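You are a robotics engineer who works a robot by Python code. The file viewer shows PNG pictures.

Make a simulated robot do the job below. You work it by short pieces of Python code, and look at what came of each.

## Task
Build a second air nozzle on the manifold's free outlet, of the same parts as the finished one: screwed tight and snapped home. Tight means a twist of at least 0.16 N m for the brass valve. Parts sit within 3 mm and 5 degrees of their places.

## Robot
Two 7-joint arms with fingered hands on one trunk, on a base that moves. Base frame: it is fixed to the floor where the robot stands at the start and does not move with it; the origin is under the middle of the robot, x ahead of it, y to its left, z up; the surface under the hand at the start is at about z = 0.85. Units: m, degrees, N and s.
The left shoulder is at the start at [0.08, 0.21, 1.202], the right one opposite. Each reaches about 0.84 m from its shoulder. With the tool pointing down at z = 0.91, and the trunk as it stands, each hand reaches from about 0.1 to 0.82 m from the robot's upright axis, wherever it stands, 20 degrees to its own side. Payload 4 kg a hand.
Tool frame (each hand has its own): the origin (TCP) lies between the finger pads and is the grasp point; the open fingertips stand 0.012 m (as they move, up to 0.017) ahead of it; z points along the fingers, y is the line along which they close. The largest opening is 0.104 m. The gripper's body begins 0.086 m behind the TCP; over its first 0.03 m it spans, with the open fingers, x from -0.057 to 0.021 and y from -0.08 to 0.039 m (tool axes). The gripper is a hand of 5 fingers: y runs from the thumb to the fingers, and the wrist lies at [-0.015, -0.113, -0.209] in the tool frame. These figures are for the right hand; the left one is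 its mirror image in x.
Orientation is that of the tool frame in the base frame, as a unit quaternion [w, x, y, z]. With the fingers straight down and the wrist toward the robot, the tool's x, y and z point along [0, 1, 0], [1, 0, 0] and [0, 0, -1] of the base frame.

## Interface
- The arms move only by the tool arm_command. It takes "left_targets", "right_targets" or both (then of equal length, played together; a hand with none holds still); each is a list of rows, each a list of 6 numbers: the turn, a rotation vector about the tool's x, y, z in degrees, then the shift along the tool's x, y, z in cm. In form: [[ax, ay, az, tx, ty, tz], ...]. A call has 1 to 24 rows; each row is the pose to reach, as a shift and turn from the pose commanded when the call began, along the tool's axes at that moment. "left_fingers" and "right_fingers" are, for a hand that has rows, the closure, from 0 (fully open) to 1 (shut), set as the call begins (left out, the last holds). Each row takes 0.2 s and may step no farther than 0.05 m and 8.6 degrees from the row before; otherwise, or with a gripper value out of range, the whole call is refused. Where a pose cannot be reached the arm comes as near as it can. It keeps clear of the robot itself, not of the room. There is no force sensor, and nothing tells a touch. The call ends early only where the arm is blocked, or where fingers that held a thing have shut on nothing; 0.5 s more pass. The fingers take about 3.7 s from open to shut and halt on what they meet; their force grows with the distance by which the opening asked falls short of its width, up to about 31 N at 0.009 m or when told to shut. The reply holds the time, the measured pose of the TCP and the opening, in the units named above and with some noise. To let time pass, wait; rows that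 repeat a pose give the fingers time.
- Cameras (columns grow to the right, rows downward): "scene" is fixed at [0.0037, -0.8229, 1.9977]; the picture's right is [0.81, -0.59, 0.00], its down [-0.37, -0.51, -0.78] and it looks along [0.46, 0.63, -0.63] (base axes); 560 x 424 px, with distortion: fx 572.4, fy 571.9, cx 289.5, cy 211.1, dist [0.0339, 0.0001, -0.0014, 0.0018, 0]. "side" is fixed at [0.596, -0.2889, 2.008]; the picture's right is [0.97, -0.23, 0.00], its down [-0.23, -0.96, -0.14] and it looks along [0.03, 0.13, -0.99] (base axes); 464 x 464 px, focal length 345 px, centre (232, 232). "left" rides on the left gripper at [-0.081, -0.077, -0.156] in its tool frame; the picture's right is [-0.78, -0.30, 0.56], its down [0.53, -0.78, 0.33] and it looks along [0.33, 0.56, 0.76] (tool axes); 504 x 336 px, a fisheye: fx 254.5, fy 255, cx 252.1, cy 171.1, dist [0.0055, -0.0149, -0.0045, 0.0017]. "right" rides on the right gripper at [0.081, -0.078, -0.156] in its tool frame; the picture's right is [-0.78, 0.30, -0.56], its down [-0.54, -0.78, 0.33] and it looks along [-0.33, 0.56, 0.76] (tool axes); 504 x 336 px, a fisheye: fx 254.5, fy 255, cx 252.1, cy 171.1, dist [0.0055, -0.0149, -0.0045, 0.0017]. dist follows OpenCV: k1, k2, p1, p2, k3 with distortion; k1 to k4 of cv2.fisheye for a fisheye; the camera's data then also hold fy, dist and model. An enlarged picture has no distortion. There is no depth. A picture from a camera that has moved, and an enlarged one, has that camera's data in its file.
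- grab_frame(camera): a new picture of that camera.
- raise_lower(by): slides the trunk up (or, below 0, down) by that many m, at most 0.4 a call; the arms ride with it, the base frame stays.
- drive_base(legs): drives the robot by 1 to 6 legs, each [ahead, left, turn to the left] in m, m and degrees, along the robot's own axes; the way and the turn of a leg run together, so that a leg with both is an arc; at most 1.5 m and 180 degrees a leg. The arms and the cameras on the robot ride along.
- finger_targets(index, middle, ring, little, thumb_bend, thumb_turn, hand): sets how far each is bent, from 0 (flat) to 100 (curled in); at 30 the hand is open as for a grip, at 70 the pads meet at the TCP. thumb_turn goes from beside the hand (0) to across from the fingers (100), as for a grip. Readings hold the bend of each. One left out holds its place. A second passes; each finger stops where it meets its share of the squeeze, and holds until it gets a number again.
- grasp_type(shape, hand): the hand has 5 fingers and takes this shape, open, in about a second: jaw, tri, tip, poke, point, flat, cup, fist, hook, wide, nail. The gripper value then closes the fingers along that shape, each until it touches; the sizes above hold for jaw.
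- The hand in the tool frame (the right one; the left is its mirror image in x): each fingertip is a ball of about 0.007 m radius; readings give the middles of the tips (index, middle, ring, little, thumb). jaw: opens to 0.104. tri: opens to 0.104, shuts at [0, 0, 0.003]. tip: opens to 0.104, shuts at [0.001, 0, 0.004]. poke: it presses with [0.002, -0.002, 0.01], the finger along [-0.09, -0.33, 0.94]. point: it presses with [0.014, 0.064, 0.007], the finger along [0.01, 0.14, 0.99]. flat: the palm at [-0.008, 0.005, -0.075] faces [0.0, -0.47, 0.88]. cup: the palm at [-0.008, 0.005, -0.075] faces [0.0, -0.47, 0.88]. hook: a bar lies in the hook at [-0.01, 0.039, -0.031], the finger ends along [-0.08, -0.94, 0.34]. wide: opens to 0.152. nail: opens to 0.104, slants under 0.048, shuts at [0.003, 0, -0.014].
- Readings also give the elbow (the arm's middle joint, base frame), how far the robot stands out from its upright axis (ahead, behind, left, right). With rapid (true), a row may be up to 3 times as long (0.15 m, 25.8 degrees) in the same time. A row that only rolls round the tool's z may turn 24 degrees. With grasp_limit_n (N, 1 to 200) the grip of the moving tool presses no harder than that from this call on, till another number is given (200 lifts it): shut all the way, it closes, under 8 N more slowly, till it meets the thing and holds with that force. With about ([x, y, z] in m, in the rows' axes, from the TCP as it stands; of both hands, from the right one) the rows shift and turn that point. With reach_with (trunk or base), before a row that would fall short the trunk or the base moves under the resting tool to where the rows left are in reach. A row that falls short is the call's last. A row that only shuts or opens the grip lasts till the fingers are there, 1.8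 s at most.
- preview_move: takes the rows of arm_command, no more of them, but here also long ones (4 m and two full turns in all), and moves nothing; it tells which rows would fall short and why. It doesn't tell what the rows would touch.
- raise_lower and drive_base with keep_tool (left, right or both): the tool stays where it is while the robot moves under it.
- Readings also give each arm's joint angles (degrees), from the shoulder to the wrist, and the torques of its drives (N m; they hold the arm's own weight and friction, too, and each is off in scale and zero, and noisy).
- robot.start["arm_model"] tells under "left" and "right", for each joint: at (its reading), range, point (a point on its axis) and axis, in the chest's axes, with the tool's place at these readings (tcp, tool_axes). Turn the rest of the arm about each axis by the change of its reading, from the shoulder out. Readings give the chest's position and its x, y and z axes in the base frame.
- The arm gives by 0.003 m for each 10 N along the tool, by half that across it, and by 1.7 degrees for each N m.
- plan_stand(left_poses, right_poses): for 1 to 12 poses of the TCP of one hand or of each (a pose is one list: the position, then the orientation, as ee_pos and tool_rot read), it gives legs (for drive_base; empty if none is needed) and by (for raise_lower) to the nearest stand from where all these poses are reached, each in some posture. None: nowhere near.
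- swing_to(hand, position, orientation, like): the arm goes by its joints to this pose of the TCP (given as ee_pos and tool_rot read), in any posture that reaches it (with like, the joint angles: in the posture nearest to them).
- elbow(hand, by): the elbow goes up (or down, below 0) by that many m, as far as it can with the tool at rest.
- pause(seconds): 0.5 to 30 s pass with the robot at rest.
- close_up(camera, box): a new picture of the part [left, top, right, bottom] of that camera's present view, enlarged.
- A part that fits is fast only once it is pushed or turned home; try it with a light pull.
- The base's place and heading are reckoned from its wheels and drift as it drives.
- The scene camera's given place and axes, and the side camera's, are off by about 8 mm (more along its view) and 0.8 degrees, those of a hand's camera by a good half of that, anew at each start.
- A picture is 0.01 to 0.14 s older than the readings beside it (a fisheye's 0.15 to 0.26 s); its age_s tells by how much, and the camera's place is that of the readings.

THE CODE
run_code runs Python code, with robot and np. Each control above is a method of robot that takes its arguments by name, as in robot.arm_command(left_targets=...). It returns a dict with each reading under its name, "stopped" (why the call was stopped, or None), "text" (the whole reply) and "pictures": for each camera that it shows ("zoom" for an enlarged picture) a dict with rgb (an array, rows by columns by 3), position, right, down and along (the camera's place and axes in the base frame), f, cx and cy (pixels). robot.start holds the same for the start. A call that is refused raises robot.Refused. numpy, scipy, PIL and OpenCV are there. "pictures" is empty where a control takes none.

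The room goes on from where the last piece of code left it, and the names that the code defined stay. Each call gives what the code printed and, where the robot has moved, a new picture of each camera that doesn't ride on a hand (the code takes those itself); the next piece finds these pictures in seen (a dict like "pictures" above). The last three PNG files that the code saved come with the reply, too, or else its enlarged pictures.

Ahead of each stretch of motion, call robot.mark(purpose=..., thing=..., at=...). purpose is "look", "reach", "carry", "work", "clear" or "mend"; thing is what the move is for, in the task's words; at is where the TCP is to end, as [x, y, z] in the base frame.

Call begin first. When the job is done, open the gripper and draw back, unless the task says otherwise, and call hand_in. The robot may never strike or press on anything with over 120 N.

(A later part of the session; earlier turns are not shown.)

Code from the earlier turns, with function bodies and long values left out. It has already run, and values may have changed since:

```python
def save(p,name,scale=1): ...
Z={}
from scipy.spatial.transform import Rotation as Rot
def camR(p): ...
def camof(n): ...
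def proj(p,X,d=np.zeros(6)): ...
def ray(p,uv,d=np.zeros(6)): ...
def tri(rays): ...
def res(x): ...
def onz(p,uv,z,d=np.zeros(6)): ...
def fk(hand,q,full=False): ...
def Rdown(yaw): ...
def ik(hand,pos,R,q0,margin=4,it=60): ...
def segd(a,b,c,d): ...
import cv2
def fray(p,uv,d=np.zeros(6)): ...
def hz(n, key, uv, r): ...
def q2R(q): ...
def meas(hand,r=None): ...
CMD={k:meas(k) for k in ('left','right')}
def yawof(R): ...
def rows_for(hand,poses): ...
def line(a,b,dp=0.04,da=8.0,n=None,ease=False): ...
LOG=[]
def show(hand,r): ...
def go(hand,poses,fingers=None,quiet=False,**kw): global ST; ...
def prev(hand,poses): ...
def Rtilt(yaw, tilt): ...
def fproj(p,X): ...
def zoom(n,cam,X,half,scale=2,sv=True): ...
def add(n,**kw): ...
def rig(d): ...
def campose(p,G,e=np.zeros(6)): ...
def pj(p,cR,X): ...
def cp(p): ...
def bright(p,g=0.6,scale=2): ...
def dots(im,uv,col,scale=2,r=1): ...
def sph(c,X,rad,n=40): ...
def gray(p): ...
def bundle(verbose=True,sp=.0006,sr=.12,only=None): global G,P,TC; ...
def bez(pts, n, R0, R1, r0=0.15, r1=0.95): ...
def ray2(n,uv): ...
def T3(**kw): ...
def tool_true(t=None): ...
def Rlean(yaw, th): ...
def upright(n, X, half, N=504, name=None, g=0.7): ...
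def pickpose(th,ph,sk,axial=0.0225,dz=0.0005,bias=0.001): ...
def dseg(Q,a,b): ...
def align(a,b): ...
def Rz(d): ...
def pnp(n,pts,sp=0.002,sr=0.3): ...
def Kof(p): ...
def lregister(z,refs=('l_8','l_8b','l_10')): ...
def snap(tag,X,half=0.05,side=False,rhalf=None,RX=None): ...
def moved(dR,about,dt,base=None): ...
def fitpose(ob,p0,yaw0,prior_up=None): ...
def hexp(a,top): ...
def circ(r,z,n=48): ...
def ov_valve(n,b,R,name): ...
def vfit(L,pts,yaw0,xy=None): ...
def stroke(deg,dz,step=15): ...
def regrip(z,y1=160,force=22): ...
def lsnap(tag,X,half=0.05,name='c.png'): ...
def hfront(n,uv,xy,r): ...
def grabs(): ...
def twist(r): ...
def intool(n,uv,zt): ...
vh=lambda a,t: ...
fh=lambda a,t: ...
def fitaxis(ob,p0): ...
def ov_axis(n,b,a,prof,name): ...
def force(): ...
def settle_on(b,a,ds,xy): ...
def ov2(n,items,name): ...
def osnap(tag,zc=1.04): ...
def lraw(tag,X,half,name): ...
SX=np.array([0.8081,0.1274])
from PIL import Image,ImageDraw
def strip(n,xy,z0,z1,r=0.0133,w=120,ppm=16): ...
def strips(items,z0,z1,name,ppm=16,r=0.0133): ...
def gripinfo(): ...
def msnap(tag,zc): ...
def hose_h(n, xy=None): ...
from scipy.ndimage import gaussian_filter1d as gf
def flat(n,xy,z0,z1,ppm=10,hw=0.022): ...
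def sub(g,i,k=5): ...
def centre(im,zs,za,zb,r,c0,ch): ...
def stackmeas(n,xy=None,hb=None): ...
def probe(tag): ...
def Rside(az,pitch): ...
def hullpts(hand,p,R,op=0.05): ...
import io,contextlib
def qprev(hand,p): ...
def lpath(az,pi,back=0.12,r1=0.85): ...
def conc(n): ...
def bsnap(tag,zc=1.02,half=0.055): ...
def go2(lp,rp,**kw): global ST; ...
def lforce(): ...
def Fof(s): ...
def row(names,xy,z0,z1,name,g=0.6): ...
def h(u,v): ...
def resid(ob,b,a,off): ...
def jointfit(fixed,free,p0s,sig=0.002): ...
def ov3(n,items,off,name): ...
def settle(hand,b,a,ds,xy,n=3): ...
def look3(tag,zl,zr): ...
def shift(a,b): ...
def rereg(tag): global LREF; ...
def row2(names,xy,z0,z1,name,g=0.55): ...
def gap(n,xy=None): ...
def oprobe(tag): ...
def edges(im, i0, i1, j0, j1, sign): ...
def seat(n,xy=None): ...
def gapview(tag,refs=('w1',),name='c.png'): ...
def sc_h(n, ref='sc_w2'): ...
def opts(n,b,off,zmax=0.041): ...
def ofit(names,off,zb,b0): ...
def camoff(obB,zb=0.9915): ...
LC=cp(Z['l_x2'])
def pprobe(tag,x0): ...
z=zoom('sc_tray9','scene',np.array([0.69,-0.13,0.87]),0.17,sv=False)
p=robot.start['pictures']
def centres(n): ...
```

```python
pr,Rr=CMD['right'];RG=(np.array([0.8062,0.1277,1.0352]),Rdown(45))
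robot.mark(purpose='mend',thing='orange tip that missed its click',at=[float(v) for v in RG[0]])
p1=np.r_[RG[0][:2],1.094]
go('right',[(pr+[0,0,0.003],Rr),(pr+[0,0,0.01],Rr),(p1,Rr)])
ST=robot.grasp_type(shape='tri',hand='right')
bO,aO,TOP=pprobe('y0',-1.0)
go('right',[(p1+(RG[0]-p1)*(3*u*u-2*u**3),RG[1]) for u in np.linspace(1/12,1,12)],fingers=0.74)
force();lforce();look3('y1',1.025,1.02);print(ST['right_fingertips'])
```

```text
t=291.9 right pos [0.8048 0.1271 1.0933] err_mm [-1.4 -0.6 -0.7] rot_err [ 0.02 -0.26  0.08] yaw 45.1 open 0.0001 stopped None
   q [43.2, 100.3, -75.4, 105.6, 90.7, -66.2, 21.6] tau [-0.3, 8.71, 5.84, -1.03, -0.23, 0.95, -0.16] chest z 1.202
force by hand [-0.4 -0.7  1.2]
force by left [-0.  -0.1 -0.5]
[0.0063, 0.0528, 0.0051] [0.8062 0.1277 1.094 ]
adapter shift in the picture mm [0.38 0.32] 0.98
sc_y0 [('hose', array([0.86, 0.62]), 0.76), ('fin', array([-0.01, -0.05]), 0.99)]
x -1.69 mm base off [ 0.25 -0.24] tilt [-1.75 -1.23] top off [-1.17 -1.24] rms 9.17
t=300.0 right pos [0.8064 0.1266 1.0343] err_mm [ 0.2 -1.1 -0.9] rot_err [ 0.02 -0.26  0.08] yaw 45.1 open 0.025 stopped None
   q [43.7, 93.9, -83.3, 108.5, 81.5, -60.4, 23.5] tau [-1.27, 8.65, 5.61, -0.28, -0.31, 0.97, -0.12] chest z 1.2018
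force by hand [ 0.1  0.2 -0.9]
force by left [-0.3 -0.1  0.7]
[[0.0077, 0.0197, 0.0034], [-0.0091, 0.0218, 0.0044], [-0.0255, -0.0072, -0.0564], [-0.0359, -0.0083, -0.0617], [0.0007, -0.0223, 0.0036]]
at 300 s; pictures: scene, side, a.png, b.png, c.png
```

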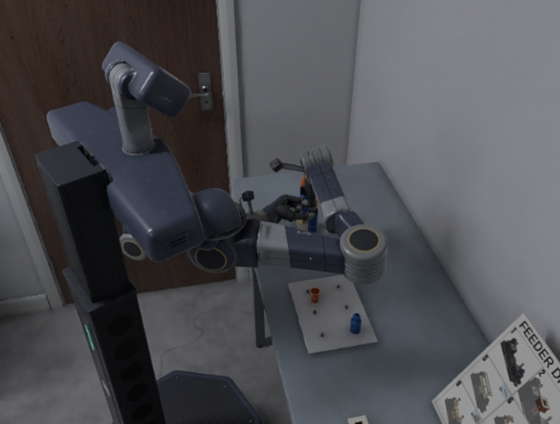

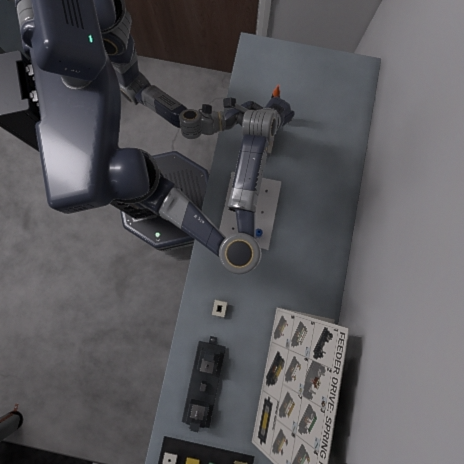

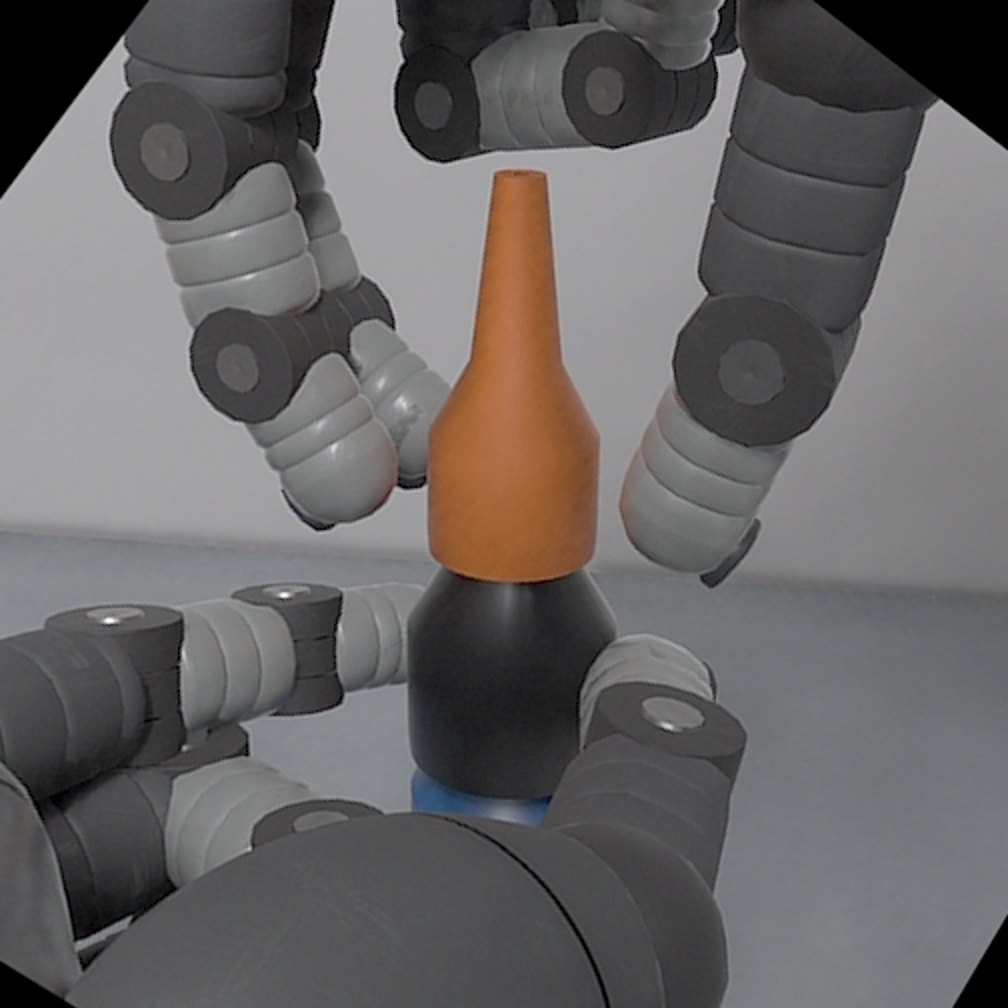

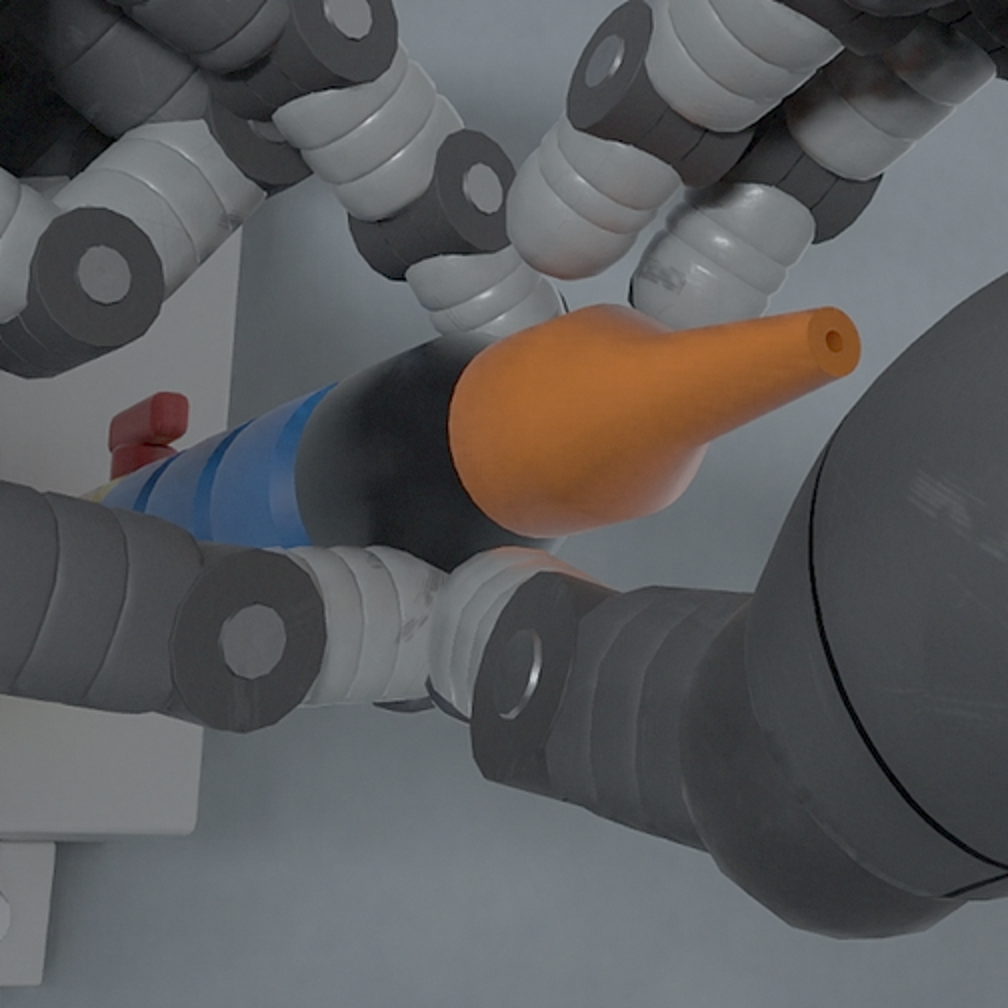

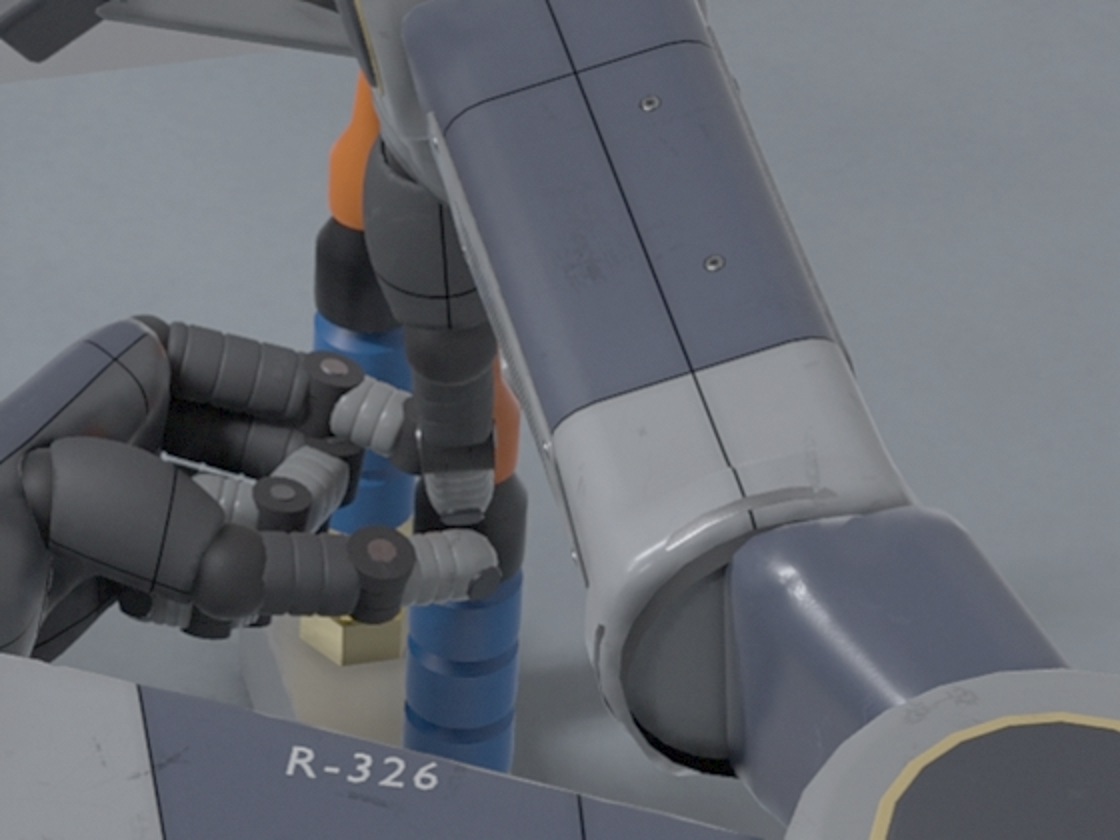

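```python
for n in ('sc_w5','sc_w6','sc_x5','sc_y1'): sc_h(n)
def sc_low(n,ref):
    out=[]
    for z0,z1 in ((0.926,0.946),(0.948,0.968)):
        s,q=shift(flat(ref,SX,z0,z1)[0][:,50:390],flat(n,SX,z0,z1)[0][:,50:390]);out.append((s.round(2)*[1,-1],round(float(q),2)))
    print(n,'vs',ref,out)
sc_low('sc_y1','sc_w7');sc_low('sc_w6','sc_w7')
row2(['sc_w2','sc_w5','sc_w7','sc_x5','sc_y0','sc_y1'],SX,0.915,1.03,'c.png')
for hd,c,s in LOG[-14:]: print(s['t'],s['left_ee_pos'],s['left_joint angles'],s['left_joint torques'],s['chest position'],s['left_fingertips'][0],s['left_fingertips'][4])
```

```text
sc_w5 [('hose', array([-0.06,  1.  ]), 0.98), ('fin', array([-0.  , -0.01]), 1.0)]
sc_w6 [('hose', array([0.04, 0.72]), 0.98), ('fin', array([-0.08,  0.02]), 0.98)]
sc_x5 [('hose', array([0.08, 0.74]), 0.98), ('fin', array([-0.01, -0.04]), 1.0)]
sc_y1 [('hose', array([ 0.27, -0.39]), 0.98), ('fin', array([-0.02, -0.11]), 0.99)]
sc_y1 vs sc_w7 [(array([-0.04, -1.07]), 0.98), (array([ 0.18, -1.1 ]), 0.99)]
sc_w6 vs sc_w7 [(array([-0.01, -0.02]), 0.99), (array([-0.  , -0.01]), 1.0)]
265.2 [0.815, 0.3783, 0.9851] [7.8, 27.5, 32.6, 87.9, 74.6, -112.5, -70.8] [-0.99, 8.49, 0.08, 5.33, 1.15, 0.69, -0.12] [0.3442, 0.1881, 1.2027] [0.0002, 0.0295, 0.0046] [0.0, -0.0313, 0.0028]
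266.0 [0.815, 0.3783, 0.985] [7.8, 27.5, 32.6, 87.9, 74.6, -112.5, -70.8] [-1.04, 8.59, 0.04, 5.46, 1.17, 0.66, -0.09] [0.3442, 0.1881, 1.2027] [0.0002, 0.0295, 0.0046] [0.0, -0.0313, 0.0028]
276.3 [0.8051, 0.1326, 1.0037] [-20.5, -0.5, -33.6, 108.0, 109.6, 53.2, -29.5] [-1.81, 2.57, -0.08, 5.64, -0.37, -0.07, -0.31] [0.3446, 0.1879, 1.1982] [-0.0014, 0.0154, 0.0042] [-0.0013, -0.0205, 0.0033]
279.4 [0.8058, 0.132, 1.0041] [-20.6, -0.3, -33.7, 108.1, 109.8, 53.5, -29.8] [-1.59, 3.21, 0.22, 5.9, -0.58, -0.09, -0.27] [0.345, 0.188, 1.1985] [-0.0003, 0.0154, 0.0037] [-0.0014, -0.0202, 0.0014]
280.2 [0.8057, 0.132, 1.0041] [-20.6, -0.3, -33.7, 108.1, 109.9, 53.5, -29.8] [-1.83, 3.1, -0.1, 6.08, -0.57, -0.38, -0.27] [0.3444, 0.1878, 1.1985] [-0.0003, 0.0154, 0.0037] [-0.0014, -0.0202, 0.0014]
281.3 [0.8058, 0.1319, 1.0041] [-20.6, -0.3, -33.7, 108.2, 109.9, 53.6, -29.8] [-1.66, 3.24, 0.01, 5.69, -0.58, -0.33, -0.22] [0.3449, 0.1853, 1.1986] [-0.0003, 0.0154, 0.0037] [-0.0014, -0.0202, 0.0014]
282.9 [0.8058, 0.1318, 1.0043] [-20.6, -0.6, -33.7, 107.8, 109.3, 53.3, -29.2] [-1.49, 2.12, 0.2, 5.69, -0.51, -0.27, -0.24] [0.3453, 0.1867, 1.2015] [-0.0003, 0.015, 0.0035] [-0.0014, -0.0202, 0.0014]
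285.7 [0.8059, 0.1321, 1.0043] [-20.6, -0.6, -33.7, 107.8, 109.3, 53.2, -29.2] [-1.65, 2.47, 0.02, 5.69, -0.42, -0.22, -0.27] [0.3453, 0.1869, 1.2015] [-0.0003, 0.015, 0.0035] [-0.0014, -0.0202, 0.0014]
287.0 [0.8057, 0.1321, 1.0042] [-20.5, -0.6, -33.7, 107.8, 109.3, 53.2, -29.2] [-1.69, 2.67, -0.05, 5.65, -0.4, -0.21, -0.28] [0.3448, 0.1869, 1.2016] [-0.0003, 0.015, 0.0035] [-0.0014, -0.0202, 0.0014]
288.3 [0.8056, 0.132, 1.0044] [-20.5, -0.5, -33.6, 107.7, 109.3, 53.2, -29.2] [-1.76, 2.65, -0.13, 5.64, -0.36, -0.14, -0.28] [0.3444, 0.1874, 1.2015] [-0.0003, 0.015, 0.0035] [-0.0004, -0.0199, 0.0014]
289.4 [0.8057, 0.1319, 1.0045] [-20.6, -0.5, -33.7, 107.8, 109.4, 53.2, -29.2] [-1.6, 2.04, 0.15, 5.7, -0.48, -0.14, -0.26] [0.3453, 0.1852, 1.2017] [-0.0003, 0.015, 0.0035] [-0.0004, -0.0199, 0.0014]
290.8 [0.8057, 0.1318, 1.0045] [-20.6, -0.5, -33.7, 107.8, 109.4, 53.2, -29.2] [-1.42, 1.95, 0.23, 5.69, -0.49, -0.1, -0.28] [0.3456, 0.1853, 1.2017] [-0.0003, 0.015, 0.0035] [-0.0004, -0.0199, 0.0014]
291.9 [0.8053, 0.1318, 1.0039] [-20.6, -0.6, -33.7, 107.8, 109.3, 53.2, -29.1] [-0.88, 3.36, 0.7, 6.52, -0.69, -0.25, -0.26] [0.3455, 0.1851, 1.202] [-0.0003, 0.015, 0.0035] [0.0012, -0.0203, 0.0032]
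300.0 [0.8059, 0.1318, 1.0041] [-20.5, -0.6, -33.7, 107.8, 109.4, 53.2, -29.2] [-1.08, 4.0, 0.53, 7.14, -0.99, -0.4, -0.13] [0.3458, 0.1849, 1.2018] [-0.0003, 0.015, 0.0035] [0.0005, -0.0205, 0.0024]
at 300 s; pictures: c.png
```

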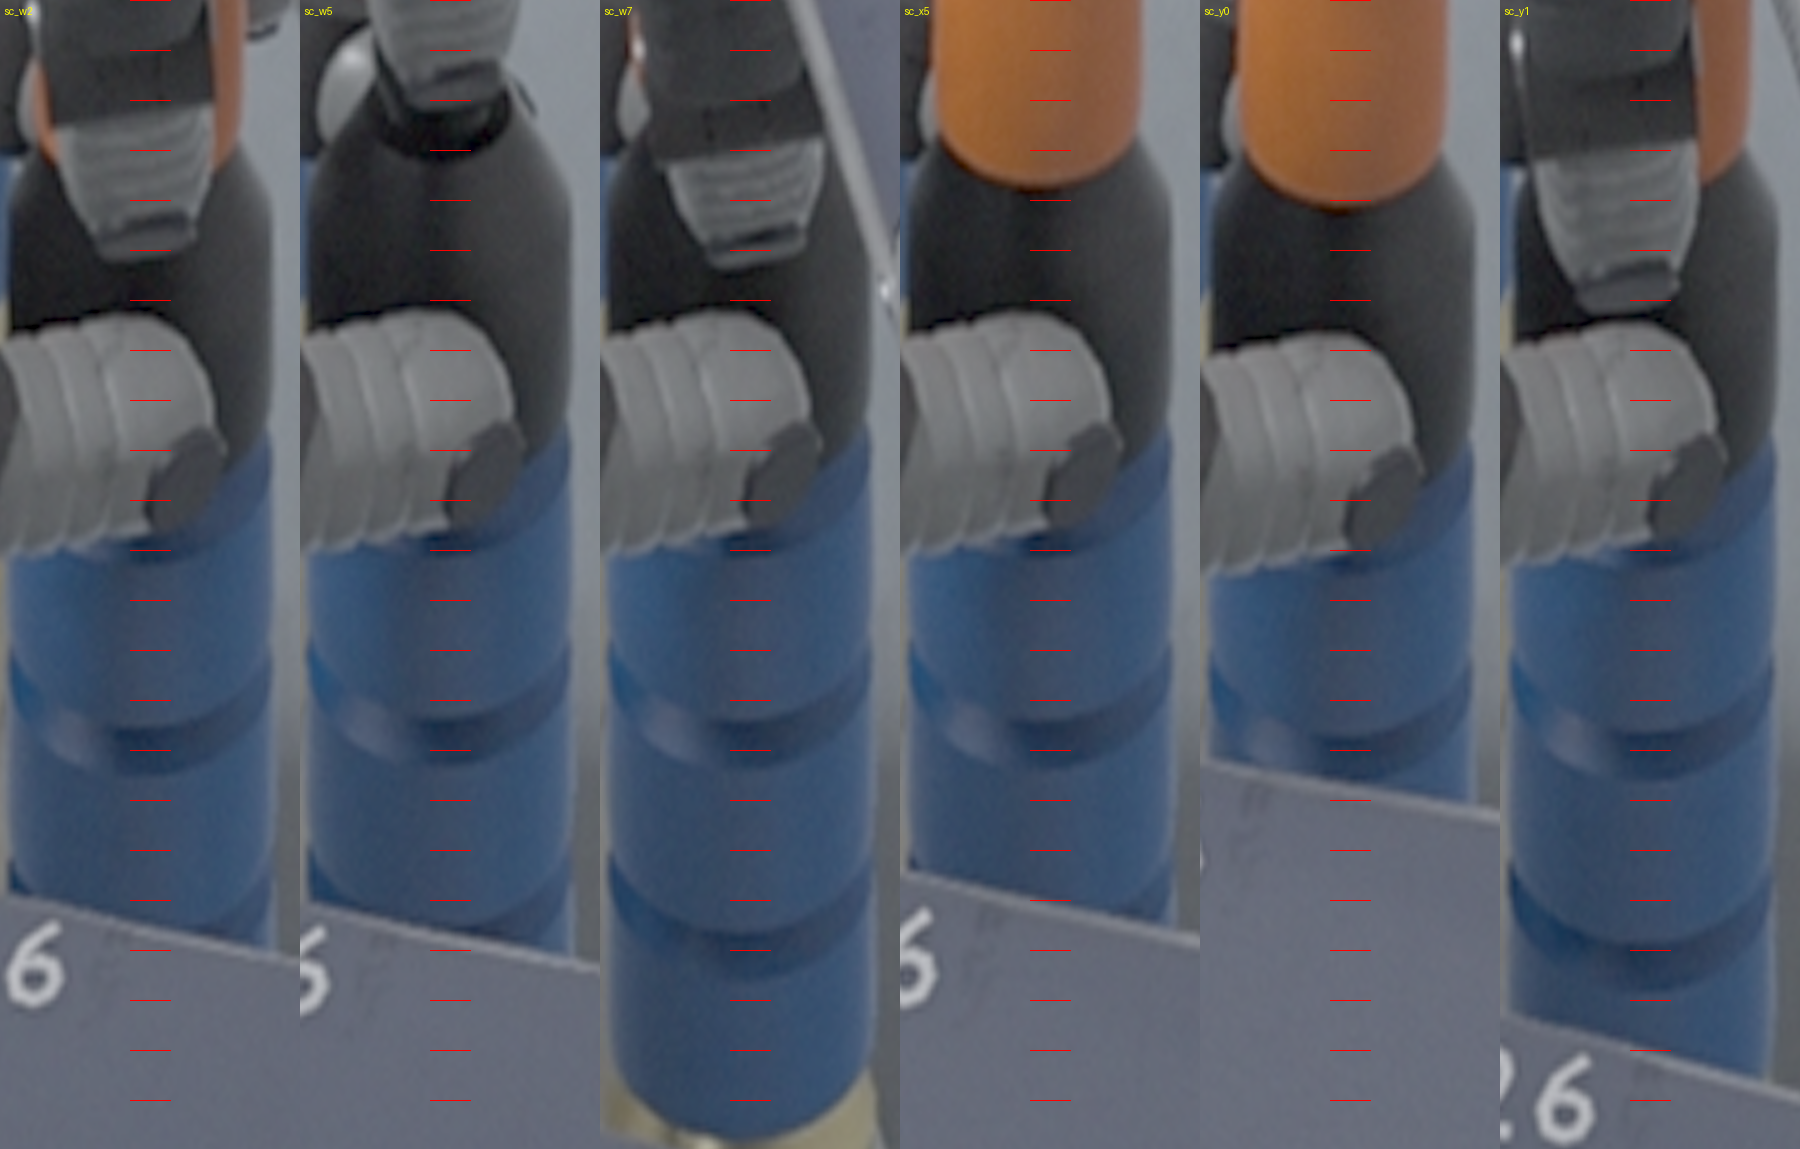

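```python
pr,Rr=CMD['right'];pr=pr+[0.001,-0.0007,-0.001]
go('right',[(pr,Rr)],fingers=1.0,grasp_limit_n=8,quiet=True)
if ST['right_opening']>0.019: go('right',[(pr,Rr)],fingers=1.0,quiet=True)
TAUL=np.array(ST['left_joint torques']);force();gripinfo()
go('right',[(pr+[0,0,u],Rr) for u in (0.002,0.005,0.007,0.007)])
force();lforce();gripinfo();look3('y2',1.028,1.02);sc_h('sc_y2')
```

```text
force by hand [-0.9 -0.1  0.5]
centre [0.5 1.1] d 15.6 [65.0, 65.0, 98.0, 99.0, 65.0, 100.0]
t=302.6 right pos [0.8074 0.1264 1.0384] err_mm [ 0.2 -0.6 -2.8] rot_err [-0.09 -0.21  0.18] yaw 45.2 open 0.0133 stopped None
   q [43.6, 94.1, -82.8, 108.1, 82.1, -60.9, 23.0] tau [-0.5, 10.65, 7.67, -0.14, -0.44, 1.5, -0.06] chest z 1.2025
force by hand [-1.2 -1.5  7.3]
force by left [ 0.4 -0.1 -4.4]
centre [-0.8  1.5] d 16.1 [65.0, 65.0, 100.0, 100.0, 65.0, 100.0]
Traceback (most recent call last):
  File "code207", line 6, in <module>
    force();lforce();gripinfo();look3('y2',1.028,1.02);sc_h('sc_y2')
                                                       ~~~~^^^^^^^^^
  File "code192", line 5, in sc_h
    a=flat(ref,xy,z0,z1)[0][:,j0:j1];b=flat(n,xy,z0,z1)[0][:,j0:j1];s,q=shift(a,b);out.append((nm,s.round(2)*[1,-1],round(float(q),2)))
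                                                                        ~~~~~^^^^^
  File "code167", line 6, in shift
    return np.array([i+px(r[j,i-1:i+2])-m,j+px(r[j-1:j+2,i])-m])/10,r.max()
                                            ~~^^^^^^^^^^^^^^
  File "code167", line 5, in <lambda>
    px=lambda v:0.5*(v[0]-v[2])/(v[0]-2*v[1]+v[2])
                     ~^^^
IndexError: index 0 is out of bounds for axis 0 with size 0
at 303 s; pictures: scene, side, a.png, b.png, c.png
```

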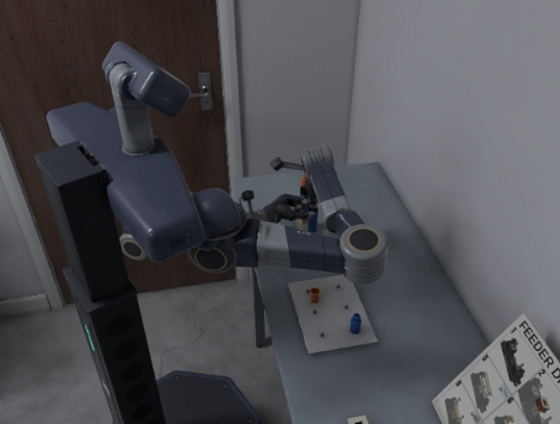

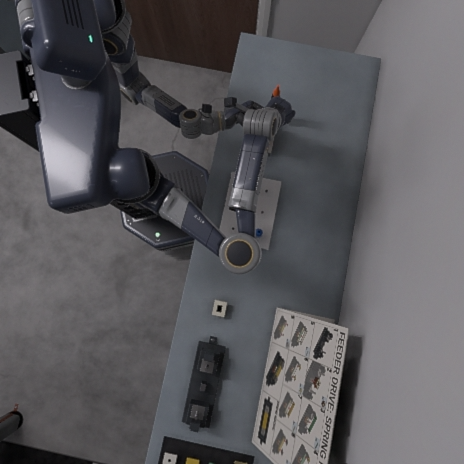

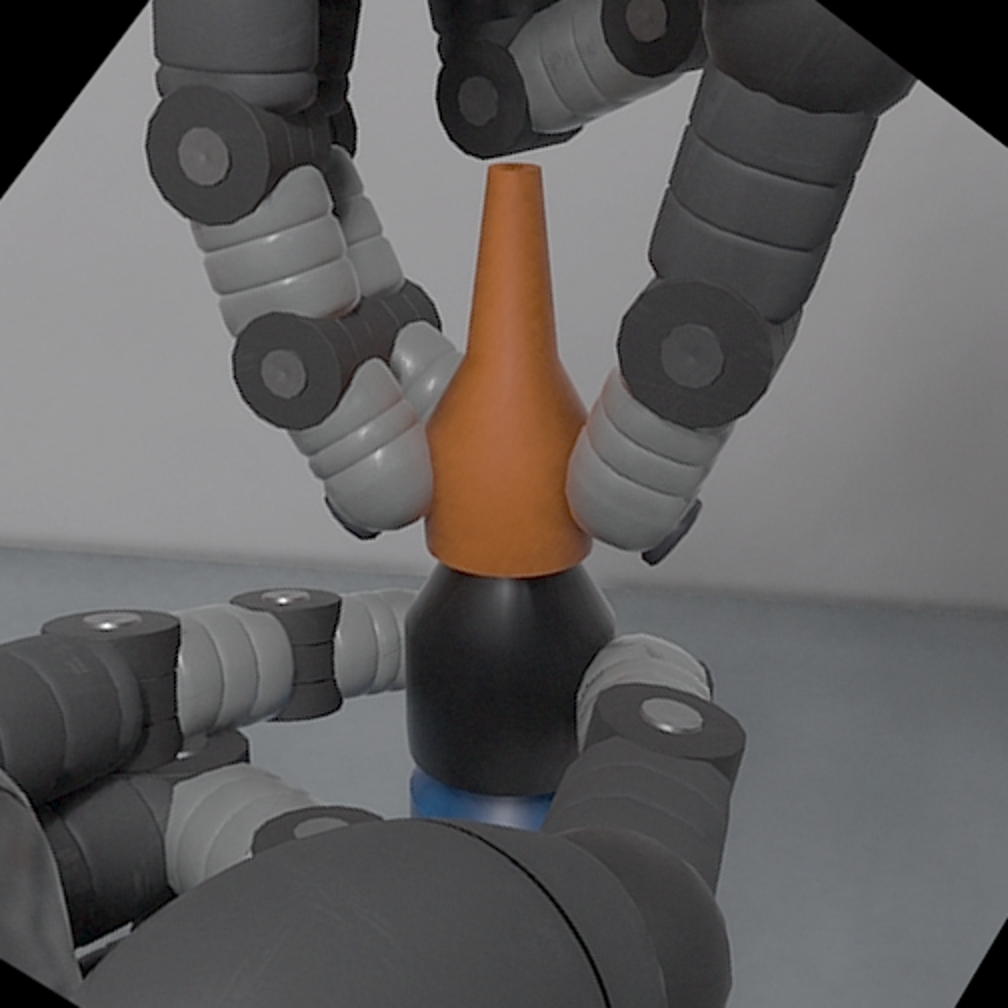

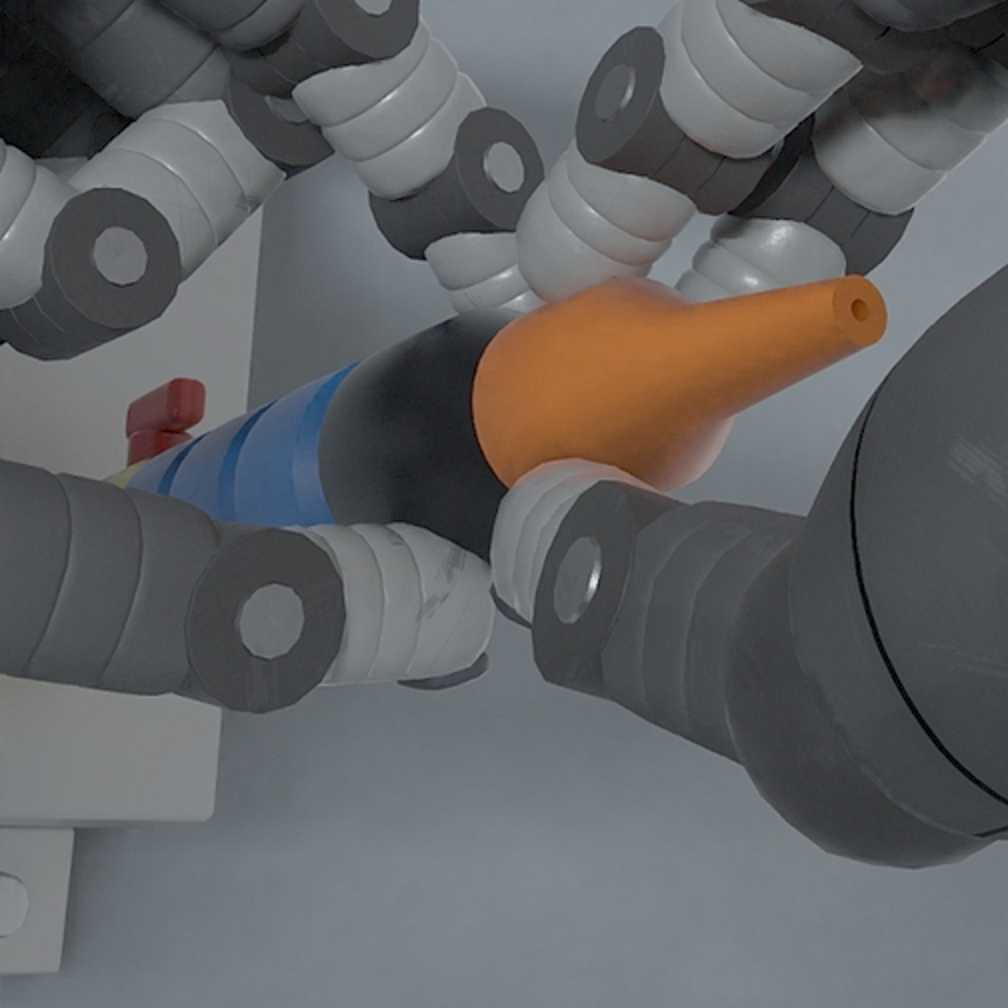

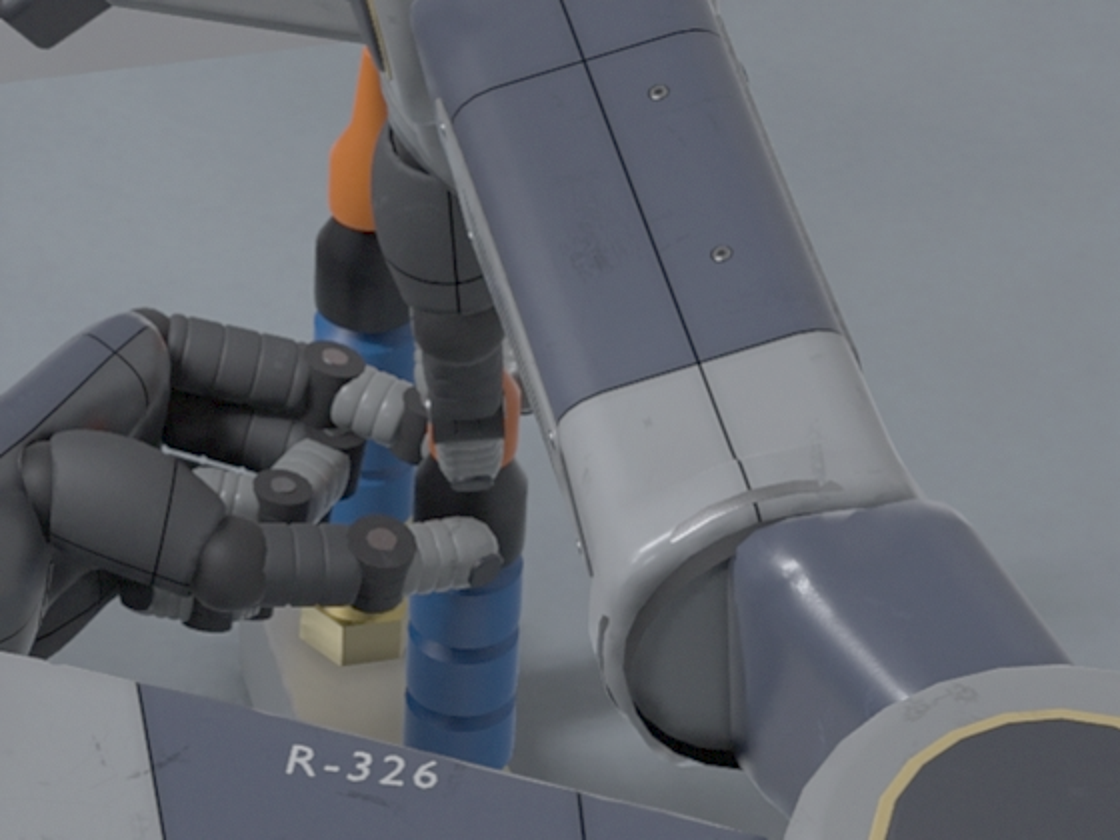

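```python
def tm(A,B,box,rng=45):
    x0,y0,x1,y1=box;a=A[y0:y1,x0:x1].astype('float32');b=B[y0-rng:y1+rng,x0-15:x1+15].astype('float32')
    r=cv2.matchTemplate(b,a,cv2.TM_CCOEFF_NORMED);j,i=np.unravel_index(r[1:-1,1:-1].argmax(),r[1:-1,1:-1].shape);j+=1;i+=1
    px=lambda v:0.5*(v[0]-v[2])/(v[0]-2*v[1]+v[2])
    return np.array([i+px(r[j,i-1:i+2])-15,j+px(r[j-1:j+2,i])-rng])
def fixed(n):
    Z['tmp']=dict(Z[n]);Z['tmp']['pose']=LC;return np.asarray(upright('tmp',np.r_[SX,1.03],0.062)['rgb'])
def relx(tag):
    I=fixed('l_'+tag).astype(float);o=I[...,0]-I[...,2];m=o>0.4*np.percentile(o[o>15],70)
    nl,lb,st,_=cv2.connectedComponentsWithStats(m.astype('uint8'));k=1+st[1:,4].argmax();m=lb==k
    ys,xs=np.nonzero(m);ct=xs[ys<ys.min()+8].mean();cb=xs[ys>ys.max()-4].mean();j=int(round(cb))
    g=-gf(o[:,j-4:j+5].mean(1),1,order=1);i=ys.max()-4+g[ys.max()-4:ys.max()+6].argmax();rim=sub(g,i)
    g=gf(I[:,j-22:j-12,2].mean(1),1,order=1);i0=int(rim)+85;i=i0+g[i0:i0+90].argmax();bot=sub(g,i)
    dk=I[int(bot)-45,:,:].mean(1);g=-gf(dk,1,order=1);le=sub(g,190+g[190:220].argmax())
    return bot-rim,ct-le
R0=relx('y1');print(R0,[(t,round(-1.1+(relx(t)[0]-R0[0])/3.55,2)) for t in ('y2','w2','w4','w6','w7','x2','x3','x5')])
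def yprobe(tag):
    with contextlib.redirect_stdout(io.StringIO()): F=force();L=lforce();look3(tag,1.028,1.02)
    r=relx(tag);x=-1.1+(r[0]-R0[0])/3.55
    print(tag,'yaw %.0f'%(np.degrees(np.arctan2(CMD['right'][1][1,1],CMD['right'][1][0,1]))),'cmd z %.4f'%CMD['right'][0][2],'F',F.round(1),'L',L.round(1),'x %.2f'%x,'spout %.2f mm'%((r[1]-R0[1])/4.3),'tau7',ST['right_joint torques'][-3:]);return x
def twist(deg,dz=0,n=2):
    pr,Rr=CMD['right'];c=pr+Rr@[-0.0002,0.0013,0]
    return [moved(Rot.from_euler('z',deg*k,degrees=True).as_matrix(),c,np.array([0,0,dz*k])) for k in list(np.linspace(1/n,1,n))+[1]]
print(qprev('right',twist(45,0,6)))
robot.mark(purpose='mend',thing='orange tip that missed its click: twist it loose',at=[float(v) for v in CMD['right'][0]])
go('right',twist(11),fingers=1.0,grasp_limit_n=11,quiet=True);x=yprobe('y3')
if x<3: go('right',twist(11),quiet=True);x=yprobe('y4')
```

```text
(np.float64(108.8299979700908), np.float64(54.73051378246285)) [('y2', np.float64(-0.9)), ('w2', np.float64(-1.53)), ('w4', np.float64(0.36)), ('w6', np.float64(4.24)), ('w7', np.float64(3.37)), ('x2', np.float64(2.68)), ('x3', np.float64(2.26)), ('x5', np.float64(-1.05))]
every row is in reach
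y3 yaw 56 cmd z 1.0412 F [-1.6 -1.4  7. ] L [-1.4  0.7 -4.3] x -0.98 spout -0.42 mm tau7 [-0.08, 1.45, -0.1]
y4 yaw 67 cmd z 1.0412 F [-2.1 -0.9  7.3] L [ 0.1 -0.1 -4.6] x -0.04 spout -1.13 mm tau7 [0.3, 1.5, -0.06]
at 304 s; pictures: scene, side, a.png, b.png, c.png
```

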